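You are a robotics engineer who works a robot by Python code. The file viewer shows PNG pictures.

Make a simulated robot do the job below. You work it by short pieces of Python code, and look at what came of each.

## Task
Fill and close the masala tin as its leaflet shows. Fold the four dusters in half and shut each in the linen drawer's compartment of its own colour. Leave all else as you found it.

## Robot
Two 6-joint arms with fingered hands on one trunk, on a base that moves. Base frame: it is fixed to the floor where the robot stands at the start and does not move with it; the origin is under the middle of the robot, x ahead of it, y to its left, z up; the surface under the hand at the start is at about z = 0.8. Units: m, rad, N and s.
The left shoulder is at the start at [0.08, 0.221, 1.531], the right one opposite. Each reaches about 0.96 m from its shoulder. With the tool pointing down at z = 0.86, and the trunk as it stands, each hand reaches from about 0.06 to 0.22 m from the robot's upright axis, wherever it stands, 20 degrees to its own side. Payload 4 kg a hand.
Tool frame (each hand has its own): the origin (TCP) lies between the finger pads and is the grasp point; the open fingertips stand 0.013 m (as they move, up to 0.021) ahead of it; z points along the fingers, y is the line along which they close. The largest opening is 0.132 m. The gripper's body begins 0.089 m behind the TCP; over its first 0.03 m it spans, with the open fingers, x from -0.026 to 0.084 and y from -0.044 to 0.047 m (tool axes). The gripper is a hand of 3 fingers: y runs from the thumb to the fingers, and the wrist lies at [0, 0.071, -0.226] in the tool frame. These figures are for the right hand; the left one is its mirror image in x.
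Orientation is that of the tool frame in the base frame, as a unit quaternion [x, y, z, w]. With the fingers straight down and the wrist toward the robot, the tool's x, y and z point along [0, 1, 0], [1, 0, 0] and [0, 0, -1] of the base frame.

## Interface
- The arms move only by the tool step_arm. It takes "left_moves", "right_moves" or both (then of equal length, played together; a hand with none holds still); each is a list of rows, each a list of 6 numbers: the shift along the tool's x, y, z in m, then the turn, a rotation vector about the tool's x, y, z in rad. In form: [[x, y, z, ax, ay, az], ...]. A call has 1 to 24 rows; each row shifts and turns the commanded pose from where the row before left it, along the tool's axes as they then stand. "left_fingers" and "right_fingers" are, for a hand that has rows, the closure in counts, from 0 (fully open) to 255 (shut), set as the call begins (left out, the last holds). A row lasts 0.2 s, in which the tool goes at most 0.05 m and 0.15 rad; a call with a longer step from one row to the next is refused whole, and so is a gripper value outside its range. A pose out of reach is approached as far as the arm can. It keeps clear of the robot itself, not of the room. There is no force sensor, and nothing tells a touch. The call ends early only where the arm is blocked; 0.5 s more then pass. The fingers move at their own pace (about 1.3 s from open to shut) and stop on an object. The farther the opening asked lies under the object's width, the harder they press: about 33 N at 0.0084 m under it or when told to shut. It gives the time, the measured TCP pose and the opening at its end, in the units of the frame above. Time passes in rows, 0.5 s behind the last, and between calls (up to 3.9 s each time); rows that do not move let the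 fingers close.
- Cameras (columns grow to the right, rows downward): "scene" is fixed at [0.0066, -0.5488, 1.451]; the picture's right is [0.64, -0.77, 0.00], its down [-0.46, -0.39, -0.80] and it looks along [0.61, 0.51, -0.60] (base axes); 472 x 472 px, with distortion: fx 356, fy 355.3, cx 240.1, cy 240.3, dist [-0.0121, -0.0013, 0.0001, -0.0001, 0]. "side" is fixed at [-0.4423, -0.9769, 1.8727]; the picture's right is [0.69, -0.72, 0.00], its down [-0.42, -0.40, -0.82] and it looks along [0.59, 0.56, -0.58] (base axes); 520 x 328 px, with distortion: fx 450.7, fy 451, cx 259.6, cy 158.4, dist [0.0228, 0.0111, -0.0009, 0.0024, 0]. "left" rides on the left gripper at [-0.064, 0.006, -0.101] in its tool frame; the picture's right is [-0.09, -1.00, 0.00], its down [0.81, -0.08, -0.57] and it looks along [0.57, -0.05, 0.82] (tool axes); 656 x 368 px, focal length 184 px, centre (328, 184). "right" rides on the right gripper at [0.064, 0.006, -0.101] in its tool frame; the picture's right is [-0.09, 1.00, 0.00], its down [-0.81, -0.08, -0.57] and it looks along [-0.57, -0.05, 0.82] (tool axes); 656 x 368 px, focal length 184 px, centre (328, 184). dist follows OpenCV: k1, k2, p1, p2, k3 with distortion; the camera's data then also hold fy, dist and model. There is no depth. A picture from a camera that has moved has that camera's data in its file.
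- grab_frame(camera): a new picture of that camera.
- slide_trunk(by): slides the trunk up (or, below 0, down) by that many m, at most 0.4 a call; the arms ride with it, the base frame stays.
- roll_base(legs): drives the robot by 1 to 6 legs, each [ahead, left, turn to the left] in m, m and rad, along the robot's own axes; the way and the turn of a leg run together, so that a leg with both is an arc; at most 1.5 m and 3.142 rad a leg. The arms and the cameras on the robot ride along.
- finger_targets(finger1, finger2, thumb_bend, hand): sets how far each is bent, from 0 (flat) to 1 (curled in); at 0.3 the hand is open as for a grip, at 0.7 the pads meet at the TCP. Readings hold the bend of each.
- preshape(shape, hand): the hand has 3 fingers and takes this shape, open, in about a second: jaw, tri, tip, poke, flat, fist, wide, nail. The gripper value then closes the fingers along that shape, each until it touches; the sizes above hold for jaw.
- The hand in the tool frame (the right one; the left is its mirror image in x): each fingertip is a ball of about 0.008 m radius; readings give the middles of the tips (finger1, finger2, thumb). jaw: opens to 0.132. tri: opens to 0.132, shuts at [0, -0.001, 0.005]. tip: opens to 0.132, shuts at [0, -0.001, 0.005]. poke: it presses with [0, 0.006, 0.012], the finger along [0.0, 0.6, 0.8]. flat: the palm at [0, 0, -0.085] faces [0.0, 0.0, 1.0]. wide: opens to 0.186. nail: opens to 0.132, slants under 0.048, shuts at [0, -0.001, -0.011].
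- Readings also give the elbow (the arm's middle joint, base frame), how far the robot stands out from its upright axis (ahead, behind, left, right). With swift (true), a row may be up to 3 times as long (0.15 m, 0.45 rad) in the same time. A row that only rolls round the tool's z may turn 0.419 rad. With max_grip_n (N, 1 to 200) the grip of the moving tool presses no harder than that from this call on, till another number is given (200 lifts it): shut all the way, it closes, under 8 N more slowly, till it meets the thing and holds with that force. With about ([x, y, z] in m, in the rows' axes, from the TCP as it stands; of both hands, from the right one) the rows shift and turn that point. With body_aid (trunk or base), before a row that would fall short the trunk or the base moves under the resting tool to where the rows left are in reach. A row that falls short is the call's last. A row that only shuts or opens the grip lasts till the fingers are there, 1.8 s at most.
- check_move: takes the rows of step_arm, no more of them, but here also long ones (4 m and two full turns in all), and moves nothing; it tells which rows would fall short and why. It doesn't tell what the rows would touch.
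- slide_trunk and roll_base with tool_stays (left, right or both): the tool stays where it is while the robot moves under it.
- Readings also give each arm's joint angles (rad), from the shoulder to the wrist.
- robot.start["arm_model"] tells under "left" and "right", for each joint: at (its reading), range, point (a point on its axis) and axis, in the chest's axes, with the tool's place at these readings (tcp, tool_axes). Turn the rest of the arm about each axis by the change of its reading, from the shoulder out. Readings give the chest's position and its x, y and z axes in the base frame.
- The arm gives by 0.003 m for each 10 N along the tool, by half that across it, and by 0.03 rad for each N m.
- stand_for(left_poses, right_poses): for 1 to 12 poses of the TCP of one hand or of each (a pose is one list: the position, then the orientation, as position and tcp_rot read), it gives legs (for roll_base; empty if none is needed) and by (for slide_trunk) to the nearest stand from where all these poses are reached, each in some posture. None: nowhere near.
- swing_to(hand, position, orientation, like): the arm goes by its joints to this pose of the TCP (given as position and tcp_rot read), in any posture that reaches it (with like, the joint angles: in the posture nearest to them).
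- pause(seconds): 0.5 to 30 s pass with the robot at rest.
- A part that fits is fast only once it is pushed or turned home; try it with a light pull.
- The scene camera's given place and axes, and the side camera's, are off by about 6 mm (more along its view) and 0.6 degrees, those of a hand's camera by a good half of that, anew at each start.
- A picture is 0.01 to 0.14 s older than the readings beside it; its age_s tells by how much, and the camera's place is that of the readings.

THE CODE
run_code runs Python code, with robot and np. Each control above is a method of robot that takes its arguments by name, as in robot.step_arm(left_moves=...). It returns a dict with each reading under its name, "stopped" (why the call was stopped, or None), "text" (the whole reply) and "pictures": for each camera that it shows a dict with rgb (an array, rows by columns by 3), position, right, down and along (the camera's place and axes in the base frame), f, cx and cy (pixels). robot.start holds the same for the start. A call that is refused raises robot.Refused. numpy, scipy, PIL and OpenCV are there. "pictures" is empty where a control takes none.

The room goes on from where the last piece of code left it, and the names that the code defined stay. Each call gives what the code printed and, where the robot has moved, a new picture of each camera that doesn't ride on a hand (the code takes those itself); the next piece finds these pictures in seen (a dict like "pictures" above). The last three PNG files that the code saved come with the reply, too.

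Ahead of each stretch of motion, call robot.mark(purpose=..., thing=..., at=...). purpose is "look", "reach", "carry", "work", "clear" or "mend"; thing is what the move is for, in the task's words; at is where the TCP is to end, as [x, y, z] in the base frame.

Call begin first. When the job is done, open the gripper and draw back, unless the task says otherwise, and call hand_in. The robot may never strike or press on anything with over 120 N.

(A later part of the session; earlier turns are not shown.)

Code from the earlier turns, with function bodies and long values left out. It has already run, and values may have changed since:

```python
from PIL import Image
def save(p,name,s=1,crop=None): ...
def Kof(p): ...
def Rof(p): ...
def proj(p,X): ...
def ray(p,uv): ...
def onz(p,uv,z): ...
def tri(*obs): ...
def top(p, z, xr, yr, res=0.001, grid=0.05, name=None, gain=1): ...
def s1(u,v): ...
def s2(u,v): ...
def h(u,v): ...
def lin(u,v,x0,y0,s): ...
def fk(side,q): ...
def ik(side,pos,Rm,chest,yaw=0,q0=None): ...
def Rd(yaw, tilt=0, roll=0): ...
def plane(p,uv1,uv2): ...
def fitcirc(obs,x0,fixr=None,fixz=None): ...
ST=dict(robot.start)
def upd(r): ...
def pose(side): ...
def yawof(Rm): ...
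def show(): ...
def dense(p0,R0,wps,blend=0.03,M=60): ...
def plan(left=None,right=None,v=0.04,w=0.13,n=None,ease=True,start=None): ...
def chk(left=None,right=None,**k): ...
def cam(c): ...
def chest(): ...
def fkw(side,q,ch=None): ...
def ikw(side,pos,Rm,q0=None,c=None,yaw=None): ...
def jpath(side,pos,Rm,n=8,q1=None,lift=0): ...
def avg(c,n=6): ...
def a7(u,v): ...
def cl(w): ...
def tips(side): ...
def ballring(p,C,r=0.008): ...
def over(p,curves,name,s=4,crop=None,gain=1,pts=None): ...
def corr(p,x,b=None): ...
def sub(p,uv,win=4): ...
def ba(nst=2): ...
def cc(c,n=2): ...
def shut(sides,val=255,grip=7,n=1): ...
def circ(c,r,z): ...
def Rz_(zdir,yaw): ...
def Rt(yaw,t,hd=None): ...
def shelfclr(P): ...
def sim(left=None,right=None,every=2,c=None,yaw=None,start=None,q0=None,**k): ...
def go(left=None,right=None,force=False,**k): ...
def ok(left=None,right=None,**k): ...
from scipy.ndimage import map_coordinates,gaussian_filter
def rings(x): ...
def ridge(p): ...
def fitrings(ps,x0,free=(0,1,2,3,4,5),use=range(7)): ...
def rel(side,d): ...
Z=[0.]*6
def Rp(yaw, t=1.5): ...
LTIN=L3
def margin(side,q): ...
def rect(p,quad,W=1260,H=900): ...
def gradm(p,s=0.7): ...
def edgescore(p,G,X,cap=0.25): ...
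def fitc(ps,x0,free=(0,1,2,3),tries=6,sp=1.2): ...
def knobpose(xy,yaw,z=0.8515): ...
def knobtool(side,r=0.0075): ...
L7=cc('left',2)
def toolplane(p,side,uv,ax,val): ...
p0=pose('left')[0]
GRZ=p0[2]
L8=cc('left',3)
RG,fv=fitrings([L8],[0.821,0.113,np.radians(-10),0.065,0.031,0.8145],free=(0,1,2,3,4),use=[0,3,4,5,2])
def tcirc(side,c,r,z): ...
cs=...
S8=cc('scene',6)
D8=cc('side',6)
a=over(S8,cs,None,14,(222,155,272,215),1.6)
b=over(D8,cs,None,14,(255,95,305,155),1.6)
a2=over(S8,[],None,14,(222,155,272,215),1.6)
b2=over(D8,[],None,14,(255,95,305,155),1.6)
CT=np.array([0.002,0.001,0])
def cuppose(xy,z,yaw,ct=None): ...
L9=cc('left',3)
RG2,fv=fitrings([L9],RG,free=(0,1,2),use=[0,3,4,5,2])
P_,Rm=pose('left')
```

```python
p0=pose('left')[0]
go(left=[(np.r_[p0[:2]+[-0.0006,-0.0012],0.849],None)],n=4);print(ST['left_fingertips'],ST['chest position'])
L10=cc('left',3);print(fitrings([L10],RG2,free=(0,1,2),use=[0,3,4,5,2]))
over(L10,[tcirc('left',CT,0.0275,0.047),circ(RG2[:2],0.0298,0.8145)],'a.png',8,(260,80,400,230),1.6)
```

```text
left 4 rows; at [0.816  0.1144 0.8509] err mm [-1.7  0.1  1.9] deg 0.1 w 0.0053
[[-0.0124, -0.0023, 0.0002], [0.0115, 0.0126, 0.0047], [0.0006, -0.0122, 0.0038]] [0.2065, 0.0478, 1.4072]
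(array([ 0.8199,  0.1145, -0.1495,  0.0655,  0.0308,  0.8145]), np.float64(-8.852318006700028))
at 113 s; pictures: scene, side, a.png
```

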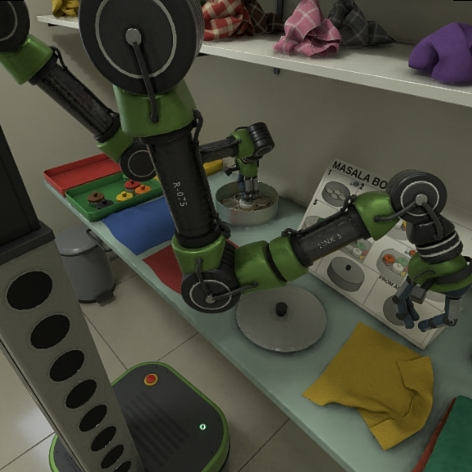

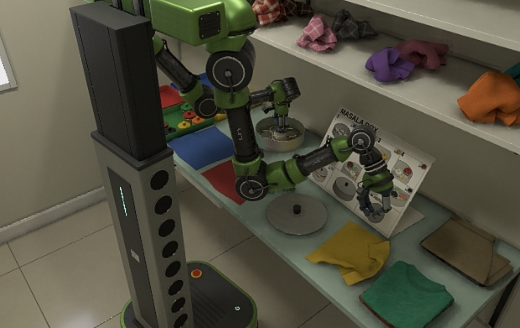

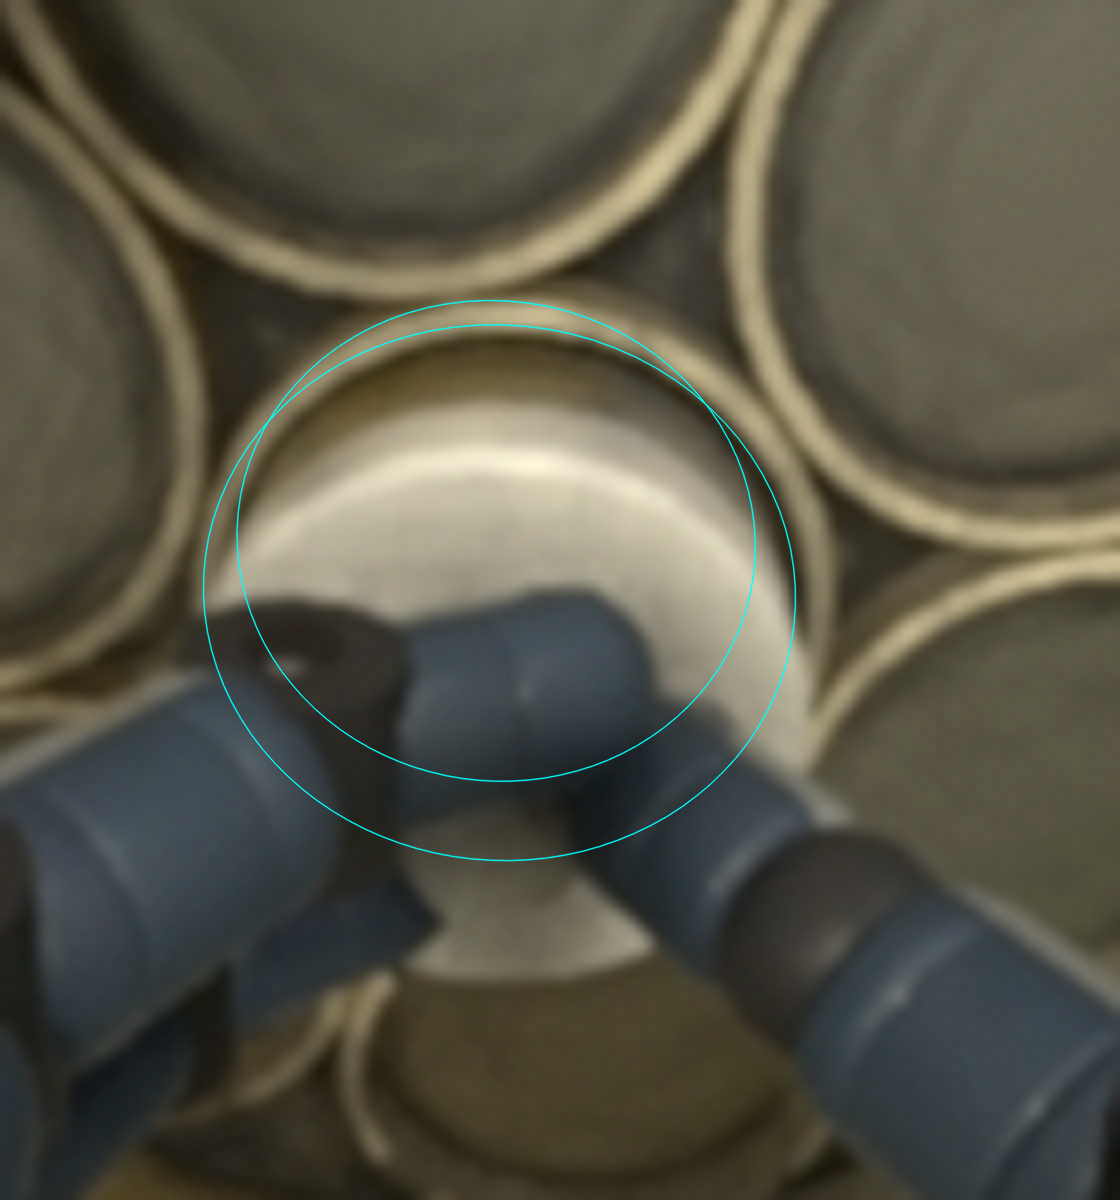

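```python
RG=RG2.copy();RG[:2]=[0.820,0.1135]
CAPZ=0.8378;CAPR=0.0284
def leave_to(name,prev,xy,yaw):
    p0,R0_=pose('left')
    robot.mark(purpose='clear',thing=prev+' cup',at=(p0+[0,0,0.02]).tolist())
    go(left=[(p0+[0,0,0.002],None),(p0+[0,0,0.004],None),(p0+[0,0,0.025],None)],lf=cl(0.02),n=4,ease=False,v=0.002,quiet=True) if False else None
    upd(robot.step_arm(left_moves=[Z,Z,rel('left',[0,0,0.008]),rel('left',[0,0,0.022])],left_fingers=cl(0.021)))
    tp,tR=knobpose(xy,yaw,0.878);p1=pose('left')[0]
    robot.mark(purpose='reach',thing=name+' cup',at=knobpose(xy,yaw)[0].tolist())
    mid=(p1+tp)/2;mid[2]=0.925;Rmid=Rd((yawof(R0_)%360-360+yaw)/2)
    go(left=[(p1+(tp-p1)*0.12+[0,0,0.03],Rd((yawof(R0_)%360-360)*0.88+yaw*0.12)),(mid,Rmid),(tp+(p1-tp)*0.06+[0,0,0.03],tR),(tp,tR)],lf=cl(0.036),v=0.046)
    p=cc('left',2);c=fitc([p],[xy[0],xy[1],CAPZ,CAPR],free=(0,1),sp=2);print(name,'cap',c)
    over(p,[circ(c[:2],CAPR,CAPZ),circ(c[:2],0.007,0.853)],'a.png',5,(220,60,440,250),1.3)
    return p,c[:2]
Ly,cy=leave_to('yellow','white',[0.5702,0.4614],-122)
save(cc('scene',4),'s.png',10,(205,170,295,235))
```

```text
left 12 rows; at [0.5718 0.4625 0.8793] err mm [ 0.1 -1.3  1.3] deg 0.3 w 0.0355
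yellow cap [0.5713 0.4606 0.8378 0.0284]
at 118 s; pictures: scene, side, a.png, s.png
```

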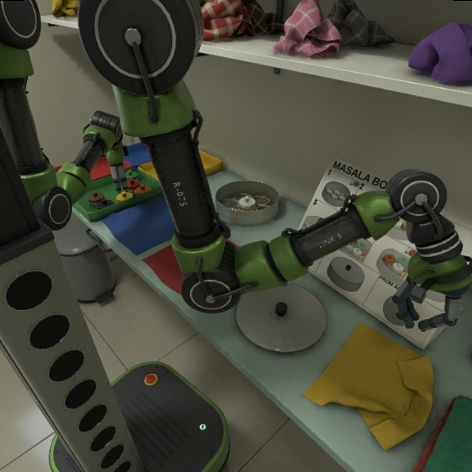

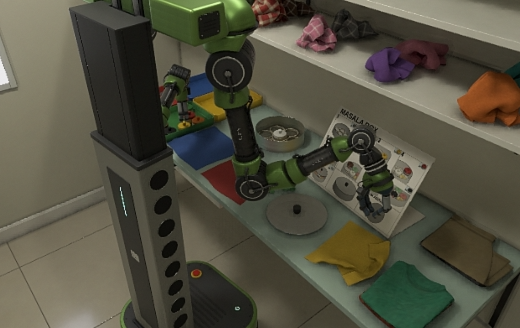

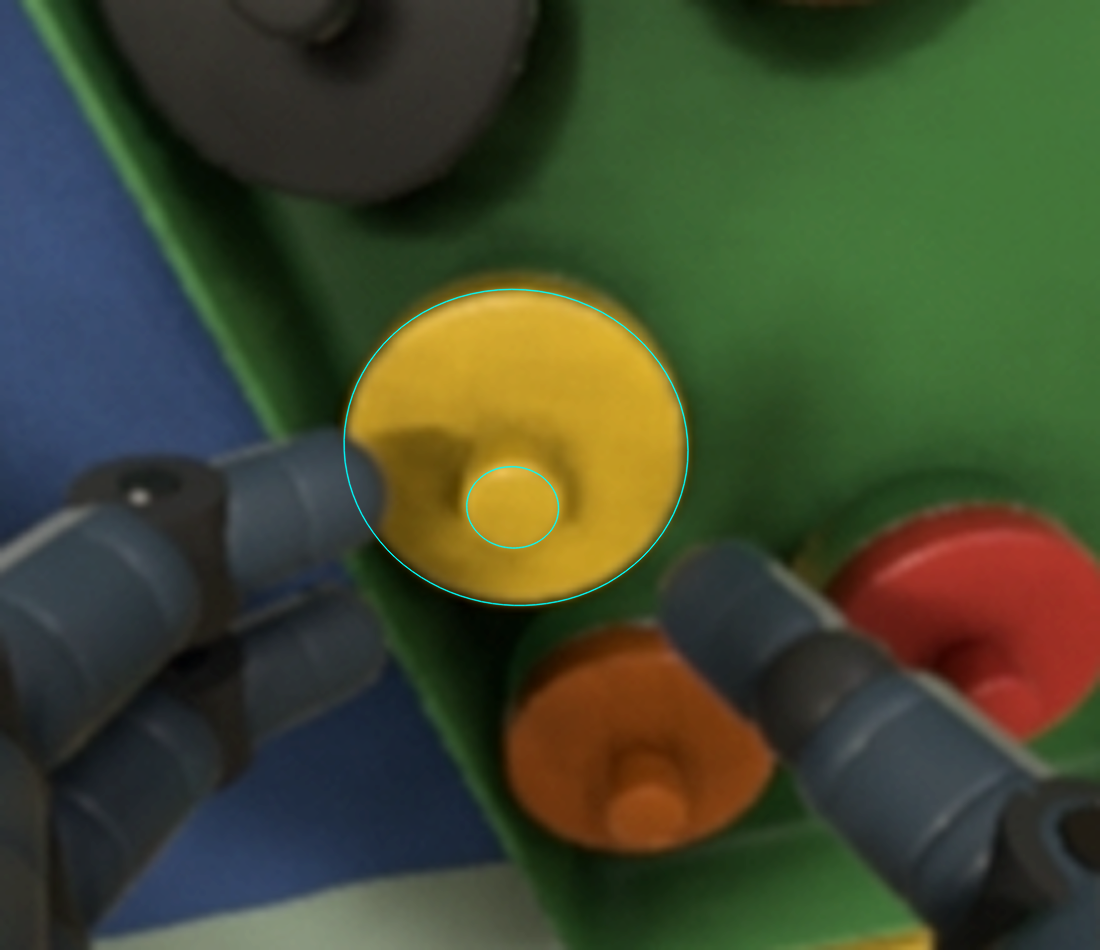

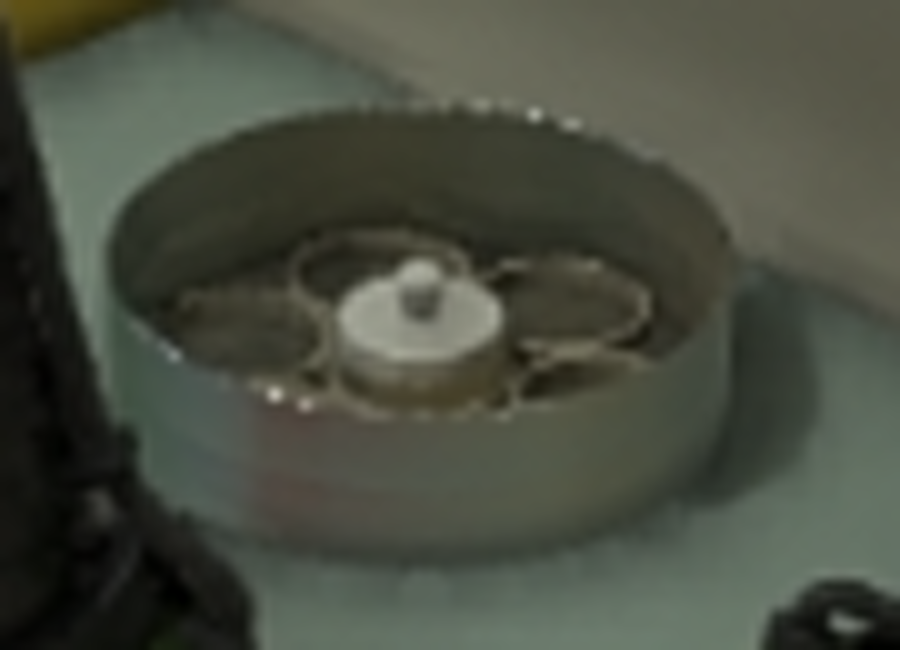

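```python
IDX={'white':0,'green':1,'brown':2,'orange':3,'black':4,'yellow':5,'red':6}
FILLED=['white']
def pick_carry(name,xy,yaw,yaw2,zh=0.872):
    global CT
    tp,tR=knobpose(xy,yaw,0.851);robot.mark(purpose='reach',thing=name+' cup',at=tp.tolist())
    go(left=[(tp,tR)],n=3)
    shut(['left'],255,15,n=2);c,r=knobtool('left');print('knob in tool',c,r)
    if not 0.0135<r<0.017: raise RuntimeError('grip looks wrong')
    CT=np.r_[c,0];p0=pose('left')[0];ring=rings(RG)[IDX[name]];gp,gR=cuppose(ring,0.851,yaw2)
    robot.mark(purpose='carry',thing=name+' cup',at=gp.tolist())
    d=gp-p0;d[2]=0
    wl=[(p0+[0,0,0.04],tR),(p0+d*0.06+[0,0,0.082],Rd(yaw*.94+yaw2*.06)),(p0+d*0.5+[0,0,0.098],Rd((yaw+yaw2)/2)),(gp-d*0.04+[0,0,0.082],gR),(gp+[0,0,0.06],gR)]
    go(left=wl,v=0.042,quiet=True)
    c,r=knobtool('left');print('knob in tool',c,r,ST['left_fingertips']);CT=np.r_[c,0]
    p=cc('left',2);use=[i for k,i in IDX.items() if k not in FILLED]
    g,fv=fitrings([p],RG,free=(0,1),use=use);print('rings',g,fv)
    return p,g
def hover(name,g,yaw2,zh=0.870):
    ring=rings(g)[IDX[name]];go(left=[cuppose(ring,zh,yaw2)],n=4)
    p=cc('left',3);use=[i for k,i in IDX.items() if k not in FILLED]
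    g2,fv=fitrings([p],g,free=(0,1),use=use);P_,Rm=pose('left');print('rings',g2,fv,'cup-ring mm',((P_+Rm@(CT+[0,0,0.047]))[:2]-rings(g2)[IDX[name]])*1e3)
    over(p,[tcirc('left',CT,0.0275,0.047)]+[circ(c,g2[4],g2[5]) for c in rings(g2)],'b.png',6,(230,50,430,240),1.6)
    return p,g2
p,g=pick_carry('yellow',cy,-122,-175)
over(p,[tcirc('left',CT,0.0275,0.047),tcirc('left',CT,CAPR,0.013)]+[circ(c,g[4],g[5]) for c in rings(g)],'a.png',4,(170,20,490,280),1.4);show()
```

```text
left 3 rows; at [0.5732 0.4649 0.8497] err mm [ 0.4  1.9 -1.3] deg 0.2 w 0.0355
left t 120.6 w 0.0118 [0.573  0.4645 0.8495] [[-0.0122, 0.0081, 0.006], [0.0118, 0.0083, 0.0063], [0.0004, -0.0229, 0.0038]]
knob in tool [-0.0001 -0.005 ] 0.017868324972295128
Traceback (most recent call last):
  File "code56", line 25, in <module>
    p,g=pick_carry('yellow',cy,-122,-175)
        ~~~~~~~~~~^^^^^^^^^^^^^^^^^^^^^^^
  File "code56", line 9, in pick_carry
    if not 0.0135<r<0.017: raise RuntimeError('grip looks wrong')
                           ^^^^^^^^^^^^^^^^^^^^^^^^^^^^^^^^^^^^^^
RuntimeError: grip looks wrong
at 121 s; pictures: scene, side
```

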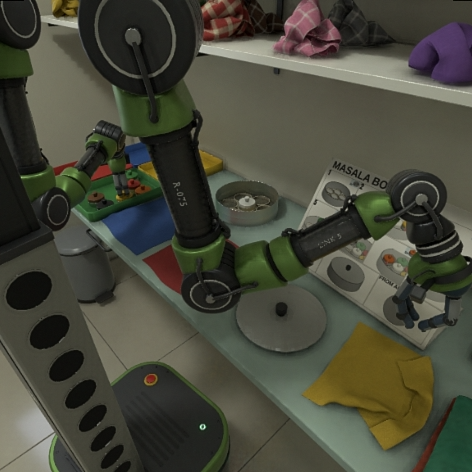

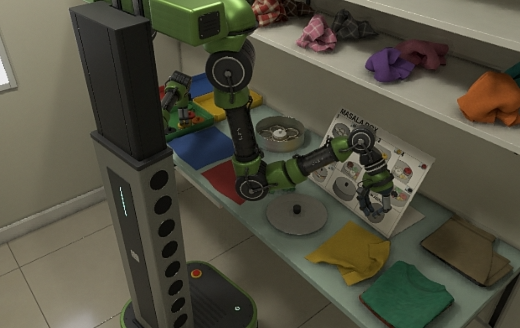

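```python
p=cc('left',1);over(p,[circ(cy,CAPR,CAPZ),circ(cy,0.007,0.853)],'a.png',6,(240,90,420,250),1.3)
upd(robot.pause(seconds=0.5));print(ST['left_fingertips'],knobtool('left'),ST['left_width'])
p=cc('left',1);over(p,[circ(cy,CAPR,CAPZ),circ(cy,0.007,0.853)],'b.png',6,(240,90,420,250),1.3)
```

```text
[[-0.0126, 0.0039, 0.0038], [0.0119, 0.0053, 0.0036], [0.0005, -0.0165, 0.0029]] (array([ 0.    , -0.0024]), np.float64(0.014123750355127527)) 0.0094
at 121 s; pictures: scene, side, a.png, b.png
```

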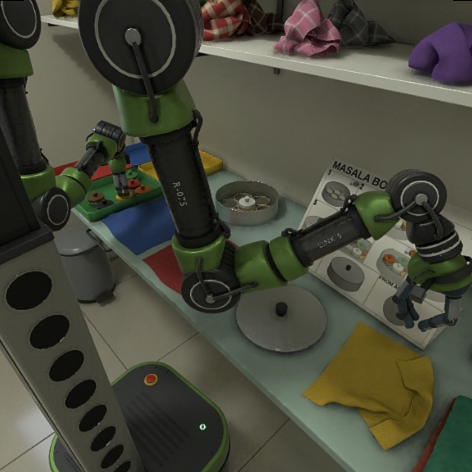

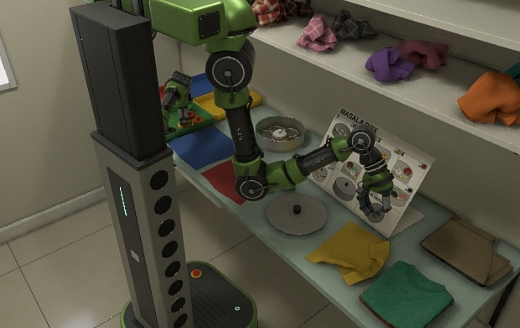

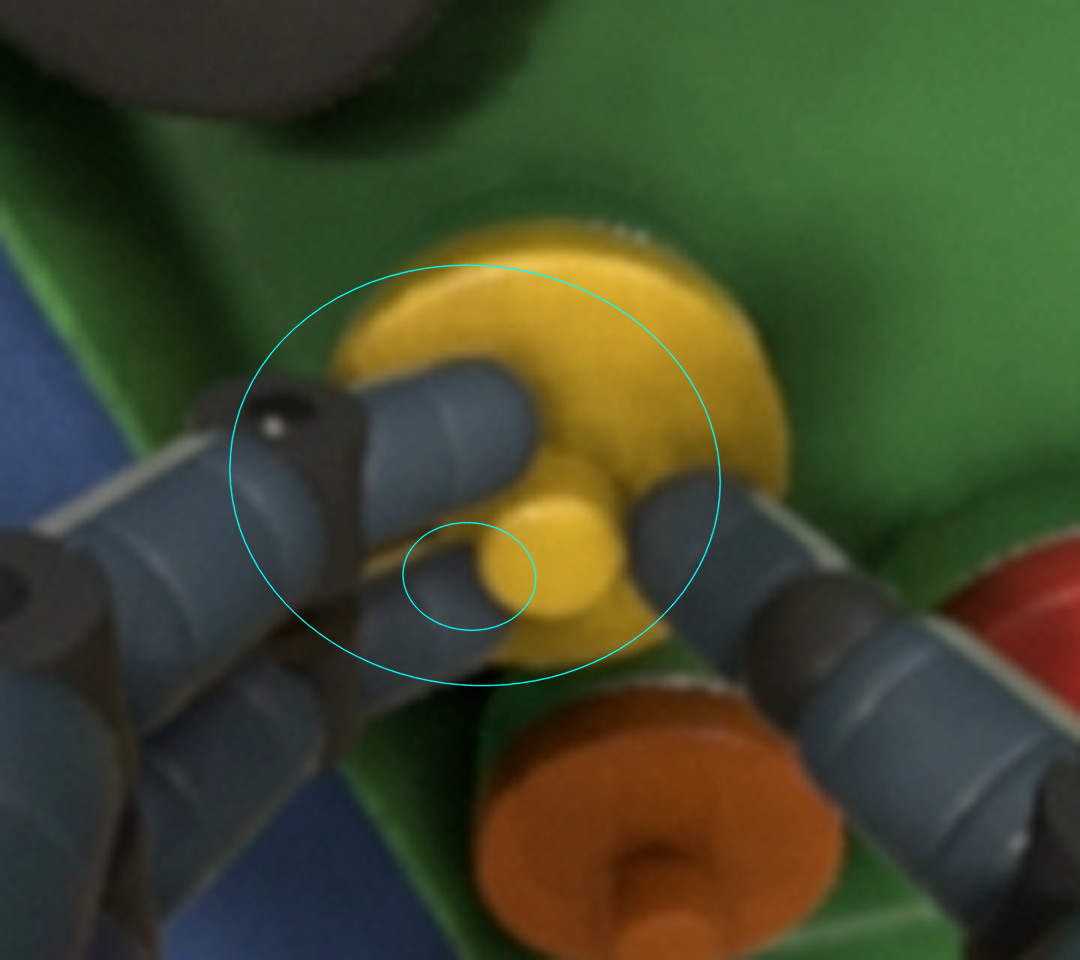

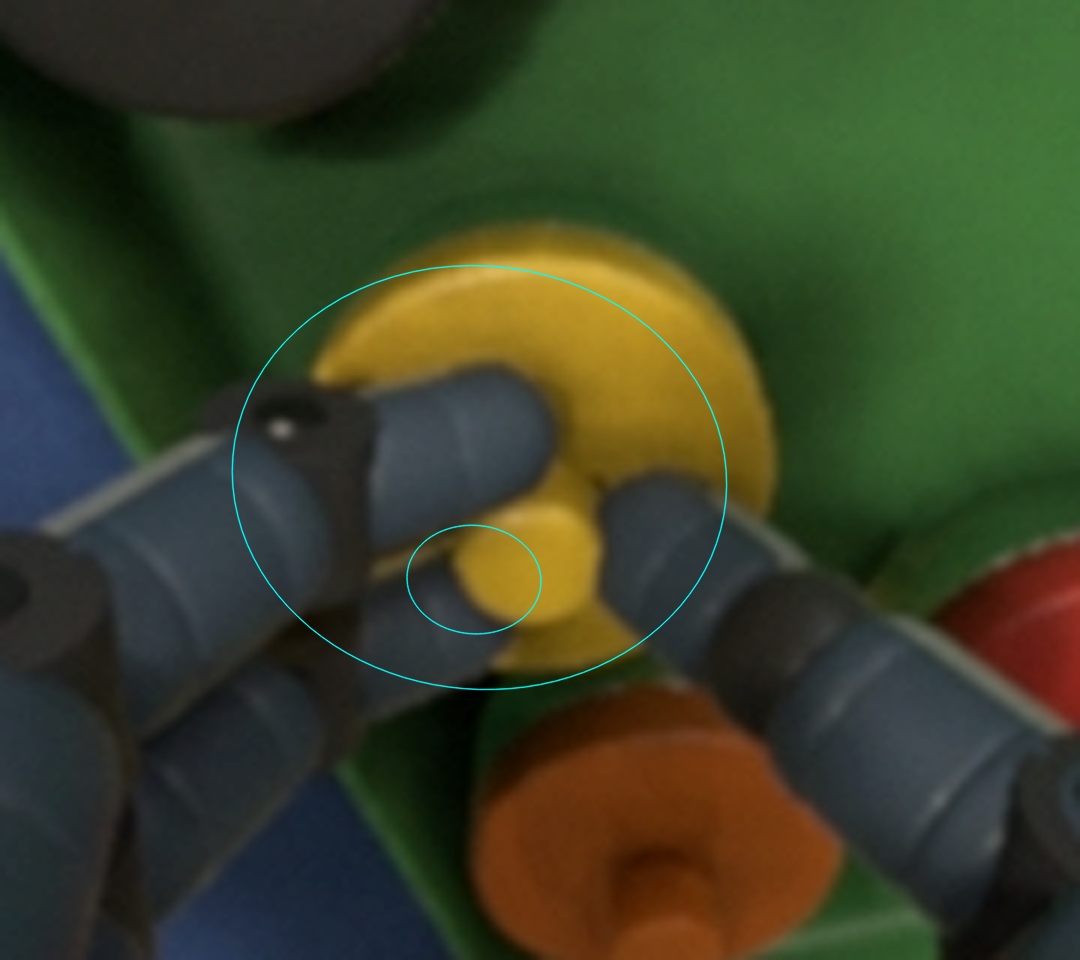

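```python
def pick(name,xy,yaw):
    tp,tR=knobpose(xy,yaw,0.8528);robot.mark(purpose='reach',thing=name+' cup',at=tp.tolist())
    go(left=[(tp,tR)],n=3)
    shut(['left'],255,15,n=3);c,r=knobtool('left');print('knob in tool',c,r)
    if r>0.0158: upd(robot.pause(seconds=0.5));c,r=knobtool('left');print('knob in tool',c,r)
    if not 0.013<r<0.0165: raise RuntimeError('grip looks wrong')
def carry(name,yaw2):
    global CT,GRZ
    c,r=knobtool('left');CT=np.r_[c,0];p0,tR=pose('left');GRZ=p0[2];yaw=yawof(tR)%360-360
    ring=rings(RG)[IDX[name]];gp,gR=cuppose(ring,0.851,yaw2)
    robot.mark(purpose='carry',thing=name+' cup',at=gp.tolist())
    d=gp-p0;d[2]=0
    wl=[(p0+[0,0,0.04],tR),(p0+d*0.06+[0,0,0.082],Rd(yaw*.94+yaw2*.06)),(p0+d*0.5+[0,0,0.098],Rd((yaw+yaw2)/2)),(gp-d*0.04+[0,0,0.085],gR),(gp+[0,0,0.06],gR)]
    go(left=wl,v=0.042,quiet=True)
    c,r=knobtool('left');print('knob in tool',c,r,ST['left_fingertips']);CT=np.r_[c,0]
    p=cc('left',2);use=[i for k,i in IDX.items() if k not in FILLED]
    g,fv=fitrings([p],RG,free=(0,1),use=use);print('rings',g,fv)
    over(p,[tcirc('left',CT,0.0275,GRZ-0.804),tcirc('left',CT,CAPR,GRZ-CAPZ)]+[circ(c,g[4],g[5]) for c in rings(g)],'a.png',4,(170,20,490,280),1.4)
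    return p,g
p,g=carry('yellow',-175);show()
```

```text
knob in tool [ 0.0004 -0.0027] 0.01378271490504084 [[-0.0124, 0.0024, 0.0043], [0.0122, 0.0044, 0.0046], [0.0005, -0.0165, 0.0029]]
rings [ 0.8191  0.1112 -0.1498  0.0655  0.0308  0.8145] -7.82845177658954
left [0.777  0.0624 0.9096] yaw -174.7 z [ 0.004  0.002 -1.   ] w 0.0094 q [-0.48  0.27  0.    1.65 -0.36 -1.31 -2.6 ] elb [0.407, 0.209, 1.0559]
right [ 0.5178 -0.5189  0.9684] yaw 88.1 z [ 0.004 -0.006 -1.   ] w 0.0028 q [ 0.88  0.04  0.    2.12 -0.44 -1.6  -2.55] elb [0.3231, -0.2106, 1.0336]
t 124.8 base [0.2037, 0.0517, 0.002] chest [0.2076, 0.047, 1.4064] stopped None
at 125 s; pictures: scene, side, a.png
```

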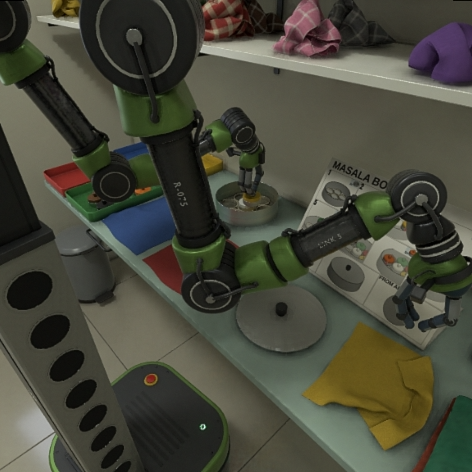

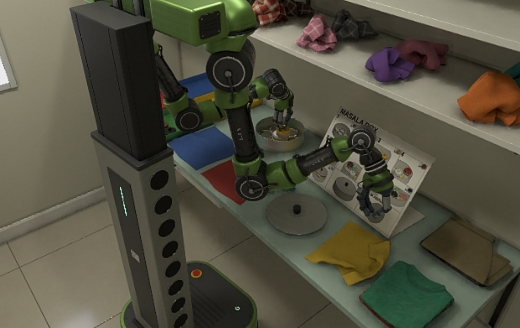

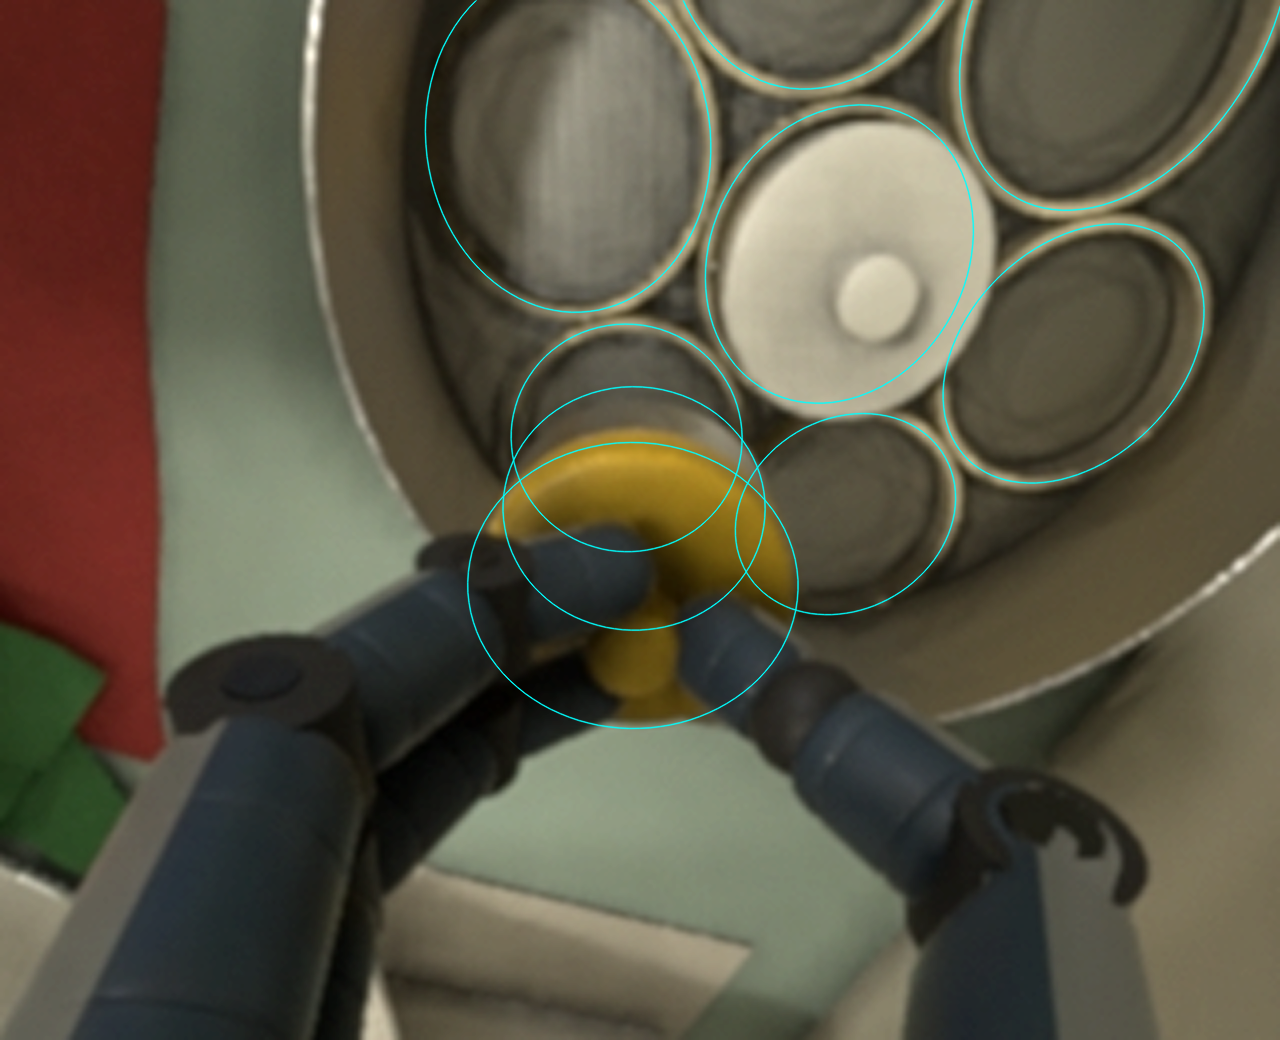

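```python
def insert(name,g,yaw2):
    global RG
    H=GRZ-0.804;use=[i for k,i in IDX.items() if k not in FILLED]
    go(left=[cuppose(rings(g)[IDX[name]],GRZ+0.0175,yaw2)],n=4,quiet=True)
    p=cc('left',3);g2,fv=fitrings([p],g,free=(0,1),use=use);P_,Rm=pose('left')
    e=(P_+Rm@(CT+[0,0,H]))[:2]-rings(g2)[IDX[name]];print('rings',g2[:2],fv,'cup-ring mm',e*1e3,'z',P_[2])
    if np.linalg.norm(g2[:2]-g[:2])>0.004 or np.linalg.norm(e)>0.0045: 
        over(p,[tcirc('left',CT,0.0275,H)]+[circ(c,g2[4],g2[5]) for c in rings(g2)],'b.png',6,(230,50,430,240),1.6);raise RuntimeError('check')
    go(left=[(np.r_[P_[:2]-e,P_[2]-0.003],None),(np.r_[P_[:2]-e,GRZ-0.0025],None)],n=5,v=0.004);print('grip z',GRZ,ST['left_fingertips'])
    p=cc('left',2);over(p,[circ(c,g2[4],g2[5]) for c in rings(g2)],'b.png',5,(200,40,460,250),1.6)
    RG[:2]=(RG[:2]+g2[:2])/2
    if pose('left')[0][2]>GRZ+0.004: raise RuntimeError('not seated')
    FILLED.append(name)
insert('yellow',g,-175)
```

```text
rings [0.8192 0.1122] -6.889023464620688 cup-ring mm [ 1.4578 -0.5648] z 0.8665
left 5 rows; at [0.775  0.0611 0.8484] err mm [-0.8 -0.2  1.9] deg 0.2 w 0.0096
grip z 0.849 [[-0.0124, 0.0024, 0.0043], [0.0122, 0.0047, 0.0037], [0.0005, -0.0165, 0.0029]]
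at 127 s; pictures: scene, side, b.png
```

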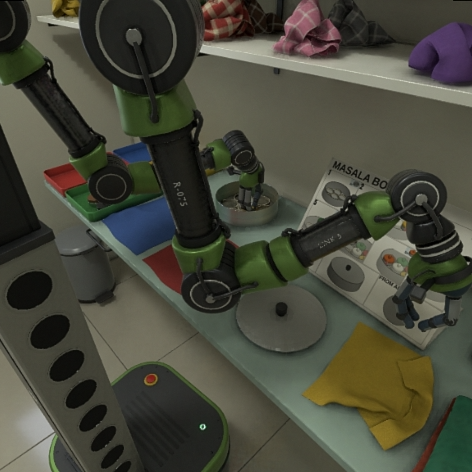

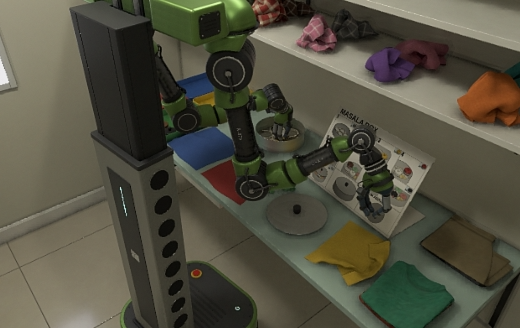

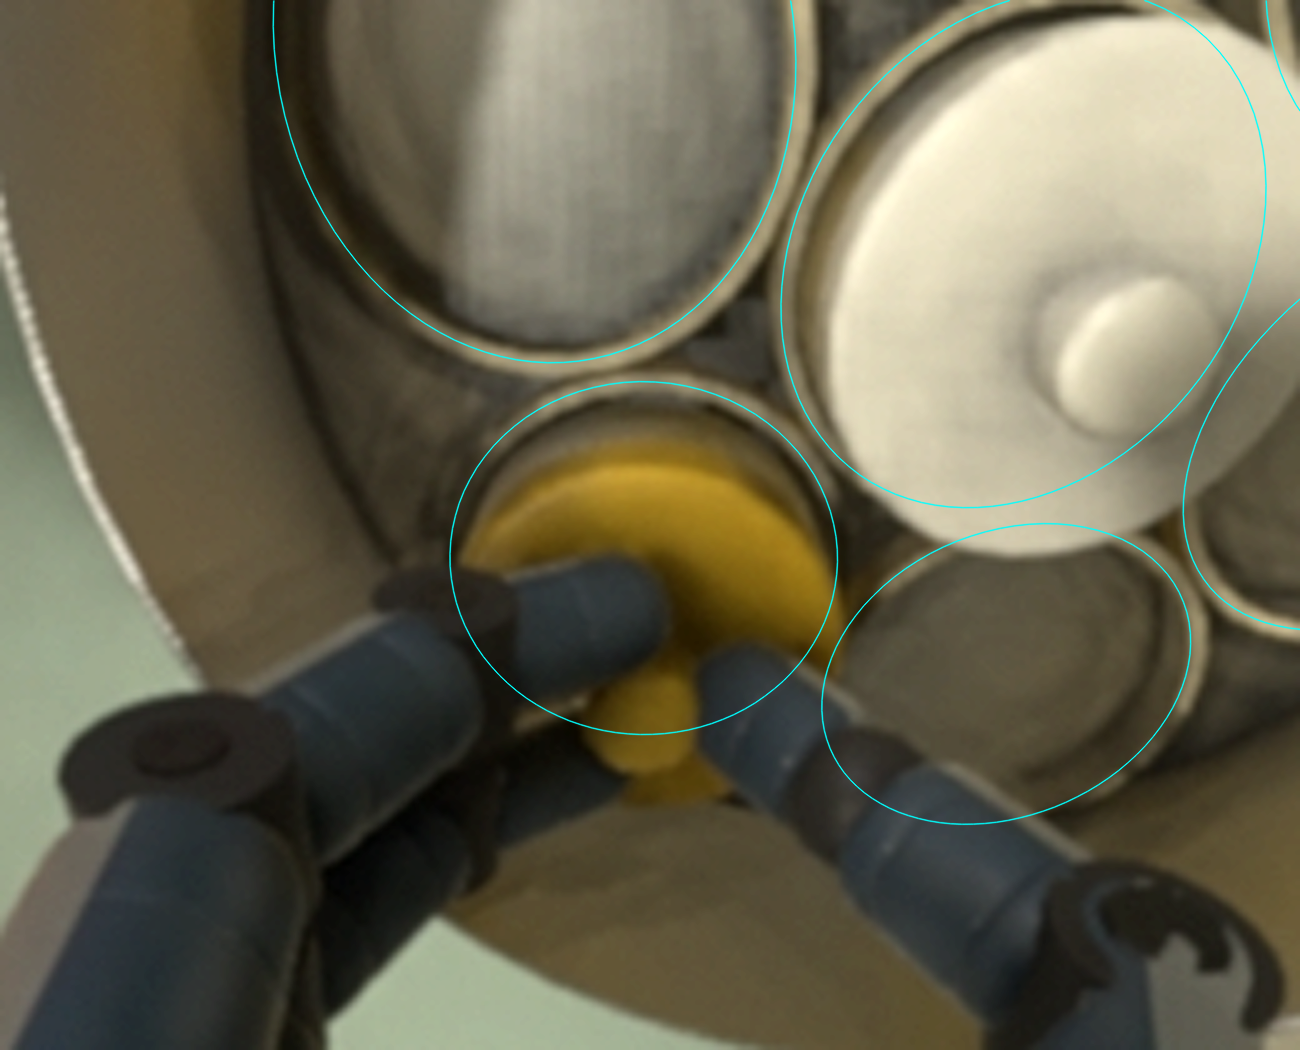

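```python
def leave_to(name,prev,xy,yaw):
    p0,R0_=pose('left');c,_=knobtool('left');sh=R0_[:,1]*(c[1]-0.002)*0.5
    robot.mark(purpose='clear',thing=prev+' cup',at=(p0+[0,0,0.03]).tolist())
    upd(robot.step_arm(left_moves=[Z,rel('left',sh+[0,0,0.002]),rel('left',[0,0,0.008]),rel('left',[0,0,0.022])],left_fingers=cl(0.023)))
    tp,tR=knobpose(xy,yaw,0.878);p1=pose('left')[0];y0=yawof(R0_)%360-360
    robot.mark(purpose='reach',thing=name+' cup',at=knobpose(xy,yaw)[0].tolist())
    mid=(p1+tp)/2;mid[2]=0.925
    go(left=[(p1+(tp-p1)*0.12+[0,0,0.03],Rd(y0*0.88+yaw*0.12)),(mid,Rd((y0+yaw)/2)),(tp+(p1-tp)*0.06+[0,0,0.03],tR),(tp,tR)],lf=cl(0.036),v=0.046)
    p=cc('left',2);c=fitc([p],[xy[0],xy[1],CAPZ,CAPR],free=(0,1),sp=2,tries=10);print(name,'cap',c)
    over(p,[circ(c[:2],CAPR,CAPZ),circ(c[:2],0.007,0.853)],'a.png',5,(220,60,440,250),1.3)
    return p,c[:2]
Lr,cr=leave_to('red','yellow',[0.644,0.520],-115)
save(cc('scene',4),'s.png',10,(205,170,295,235))
```

```text
left 13 rows; at [0.6427 0.5237 0.8789] err mm [-2.5  1.2  0.9] deg 0.5 w 0.0353
red cap [0.6468 0.5196 0.8378 0.0284]
at 133 s; pictures: scene, side, a.png, s.png
```

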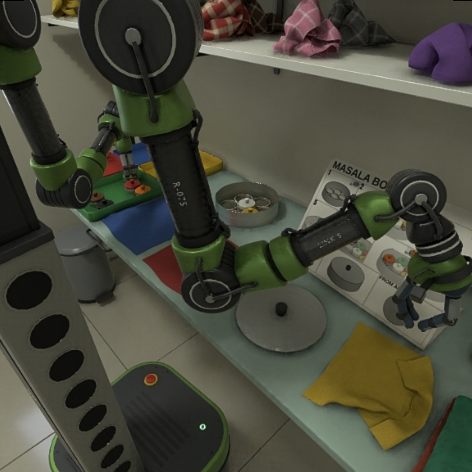

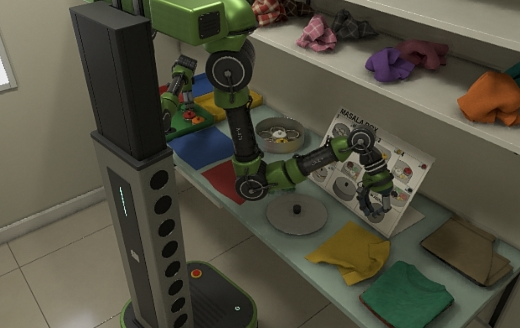

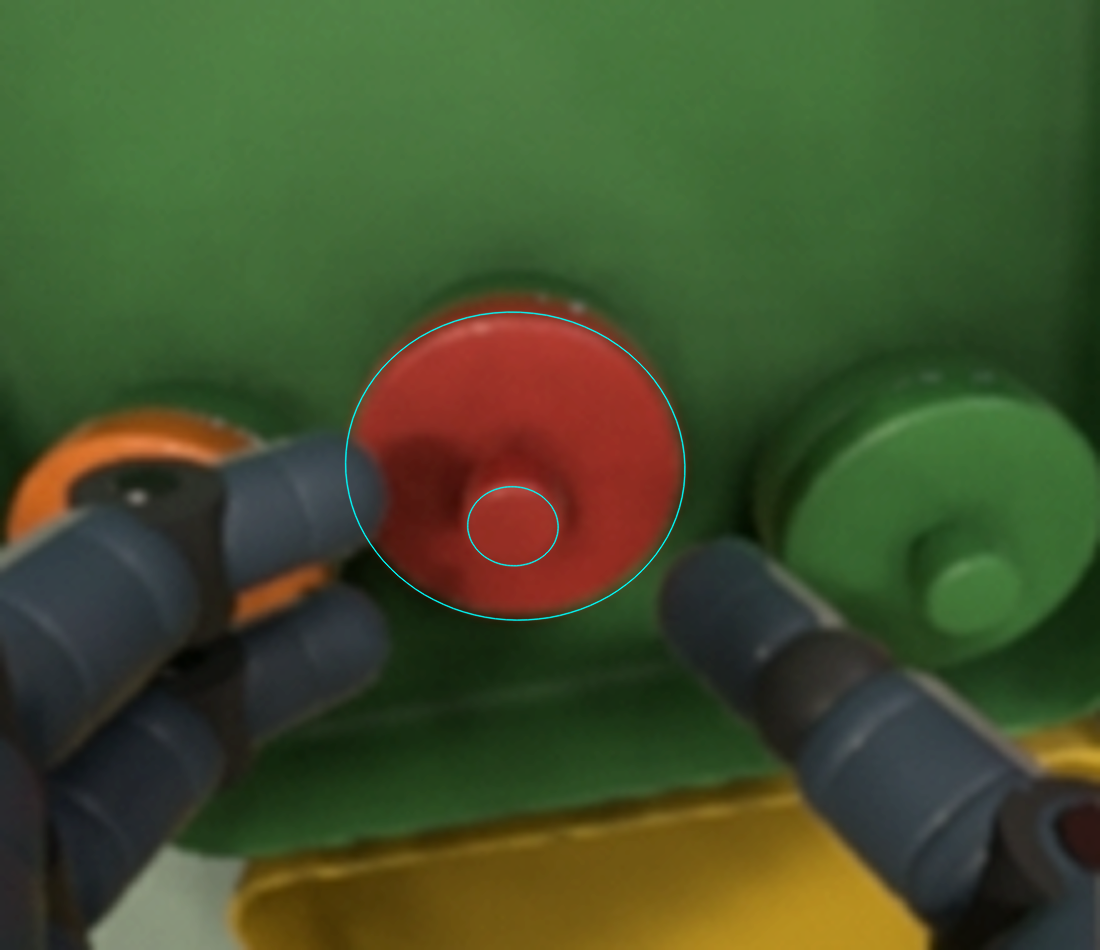

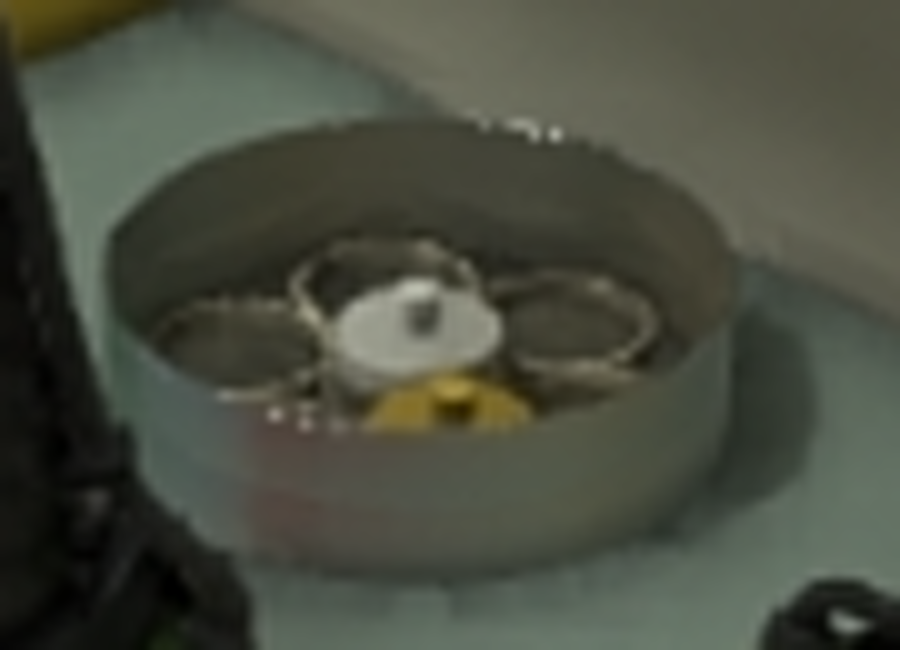

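```python
def fitrings2(ps,x0,use,span=0.014,ang=8):
    G=[ridge(p) for p in ps];best=(-1e9,None)
    for a in np.radians(np.arange(-ang,ang+.1,2)):
        x=np.array(x0,float);x[2]+=a;X=np.vstack([circ(rings(x)[k],x[4],x[5])[::2] for k in use])
        for dx in np.arange(-span,span+1e-6,0.0015):
            for dy in np.arange(-span,span+1e-6,0.0015):
                s=sum(map_coordinates(g,proj(p,X+[dx,dy,0]).T[::-1],order=1).mean() for p,g in zip(ps,G))
                if s>best[0]: best=(s,x+[dx,dy,0,0,0,0])
    return fitrings(ps,best[1],free=(0,1,2),use=use)
def tinfix():
    a,b=cc('scene',4),cc('side',4)
    c=fitc([a,b],[RG[0],RG[1],0.858,0.104],free=(0,1),sp=5,tries=14);print('rim from fixed',c)
    over(a,[circ(c[:2],0.104,0.858)],'s.png',10,(205,170,295,235),1.4);return c[:2]
t=tinfix();print(fitc([S8,D8],[RG[0],RG[1],0.858,0.104],free=(0,1),sp=5,tries=14))
print('green',fitc([Lr],[0.688,0.59,CAPZ,CAPR],free=(0,1),sp=3,tries=10))
```

```text
rim from fixed [0.8144 0.1119 0.858  0.104 ]
[0.8219 0.1165 0.858  0.104 ]
green [0.6842 0.585  0.8378 0.0284]
at 133 s; pictures: s.png
```

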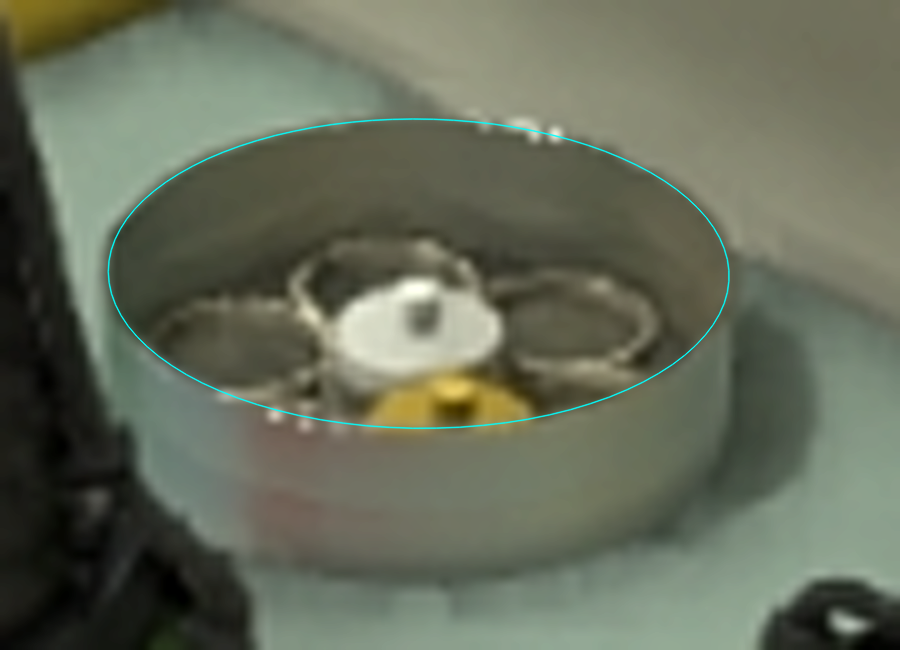

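```python
FB=np.array([0.002,0.0035]);RG[:2]=t-FB
def carry(name,yaw2):
    global CT,GRZ
    c,r=knobtool('left');CT=np.r_[c,0];p0,tR=pose('left');GRZ=p0[2];yaw=yawof(tR)%360-360
    ring=rings(RG)[IDX[name]];gp,gR=cuppose(ring,0.851,yaw2)
    robot.mark(purpose='carry',thing=name+' cup',at=gp.tolist())
    d=gp-p0;d[2]=0
    wl=[(p0+[0,0,0.04],tR),(p0+d*0.06+[0,0,0.082],Rd(yaw*.94+yaw2*.06)),(p0+d*0.5+[0,0,0.098],Rd((yaw+yaw2)/2)),(gp-d*0.04+[0,0,0.085],gR),(gp+[0,0,0.062],gR)]
    go(left=wl,v=0.042,quiet=True)
    c,r=knobtool('left');print('knob in tool',c,r,ST['left_fingertips']);CT=np.r_[c,0]
    p=cc('left',2);use=[i for k,i in IDX.items() if k not in FILLED]
    g,fv=fitrings2([p],RG,use,span=0.006,ang=6);print('rings',g,np.degrees(g[2]),fv)
    over(p,[tcirc('left',CT,0.0275,GRZ-0.804),tcirc('left',CT,CAPR,GRZ-CAPZ)]+[circ(c,g[4],g[5]) for c in rings(g)],'a.png',4,(170,0,490,260),1.4)
    return p,g
pick('red',cr,-115);p,g=carry('red',-158)
```

```text
left 3 rows; at [0.6483 0.5208 0.8547] err mm [ 0.3 -1.4  1.9] deg 0.6 w 0.0353
left t 136.3 w 0.0055 [0.6482 0.5209 0.8545] [[-0.011, 0.0125, 0.0052], [0.0119, 0.0105, 0.0044], [0.0005, -0.0092, 0.0044]]
knob in tool [-0.0002  0.0043] 0.013556145530781325
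knob in tool [-0.0005  0.0045] 0.013749691849560153 [[-0.0116, 0.0126, 0.0047], [0.0119, 0.0105, 0.0044], [0.0005, -0.0092, 0.0044]]
rings [ 0.813   0.1061 -0.1889  0.0655  0.0308  0.8145] -10.821072845372468 -5.728782766551685
at 140 s; pictures: scene, side, a.png
```

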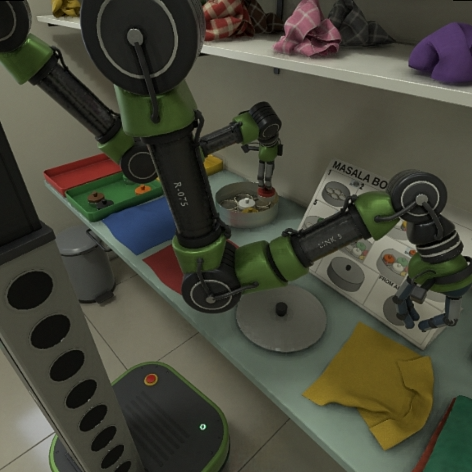

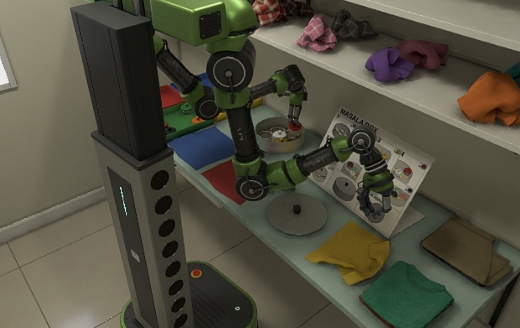

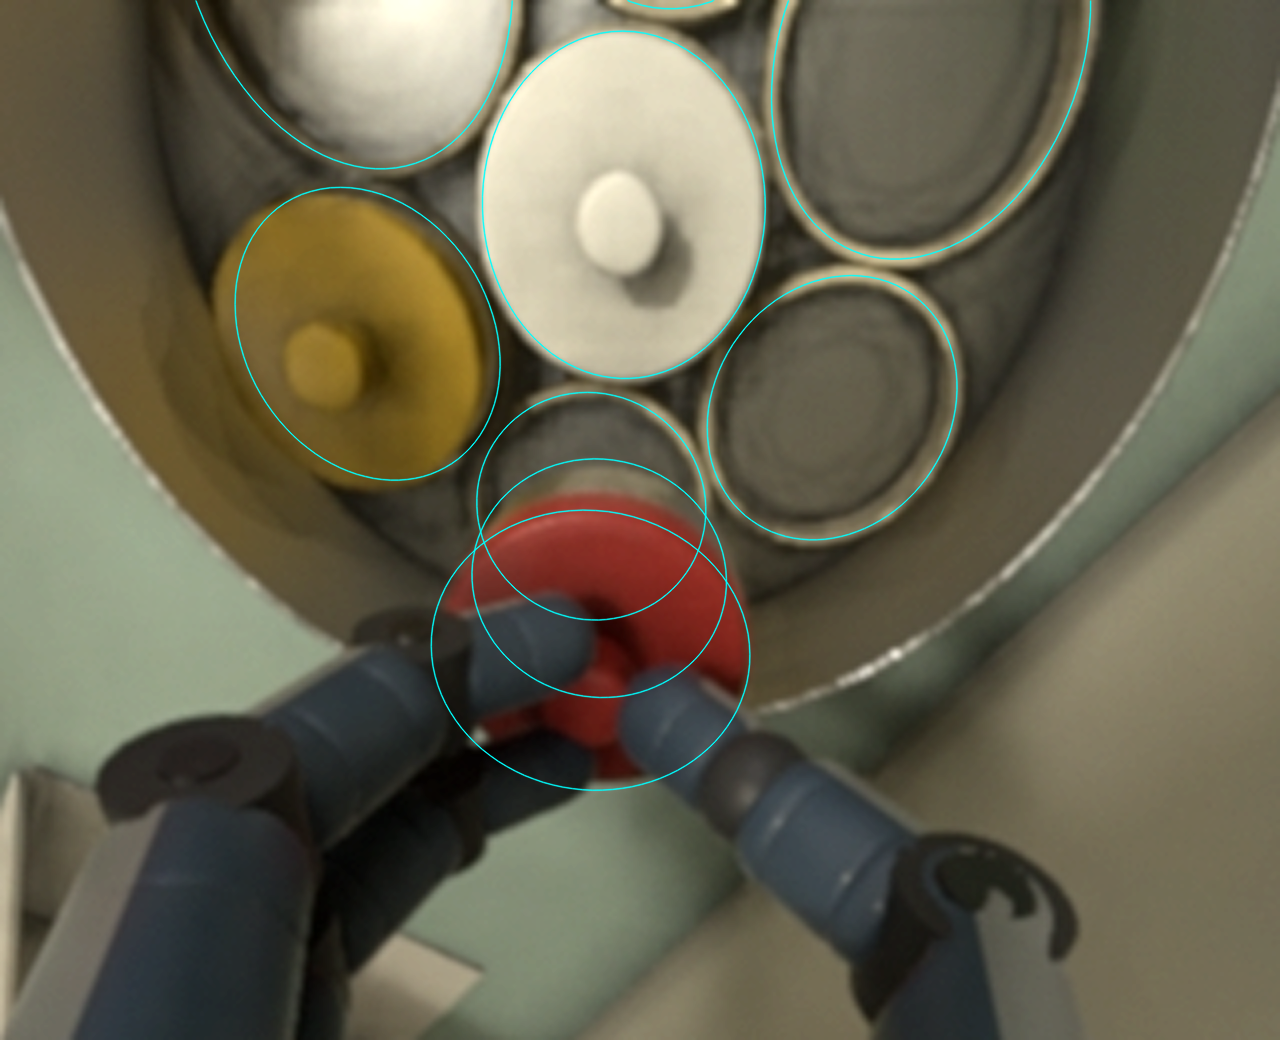

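```python
CT=CT+[0,-0.0008,0];g[4]=0.0313;RG=g.copy()
insert('red',g,-158)
Lg,cg=leave_to('green','red',[0.686,0.586],-105)
t=tinfix();print(t-FB,RG)
```

```text
rings [0.8116 0.1067] -4.130389119687651 cup-ring mm [1.1534 0.545 ] z 0.8731
left 5 rows; at [0.8367 0.045  0.8533] err mm [ 0.3 -1.   1.3] deg 0.5 w 0.0041
grip z 0.8545 [[-0.0116, 0.0126, 0.0047], [0.0119, 0.0105, 0.0044], [0.0005, -0.0092, 0.0044]]
left 15 rows; at [0.6861 0.5889 0.883 ] err mm [-0.6  0.2  5. ] deg 0.2 w 0.0362
green cap [0.6845 0.5866 0.8378 0.0284]
rim from fixed [0.8143 0.1119 0.858  0.104 ]
[0.8123 0.1084] [ 0.8123  0.1064 -0.1889  0.0655  0.0313  0.8145]
at 148 s; pictures: scene, side, b.png, a.png, s.png
```

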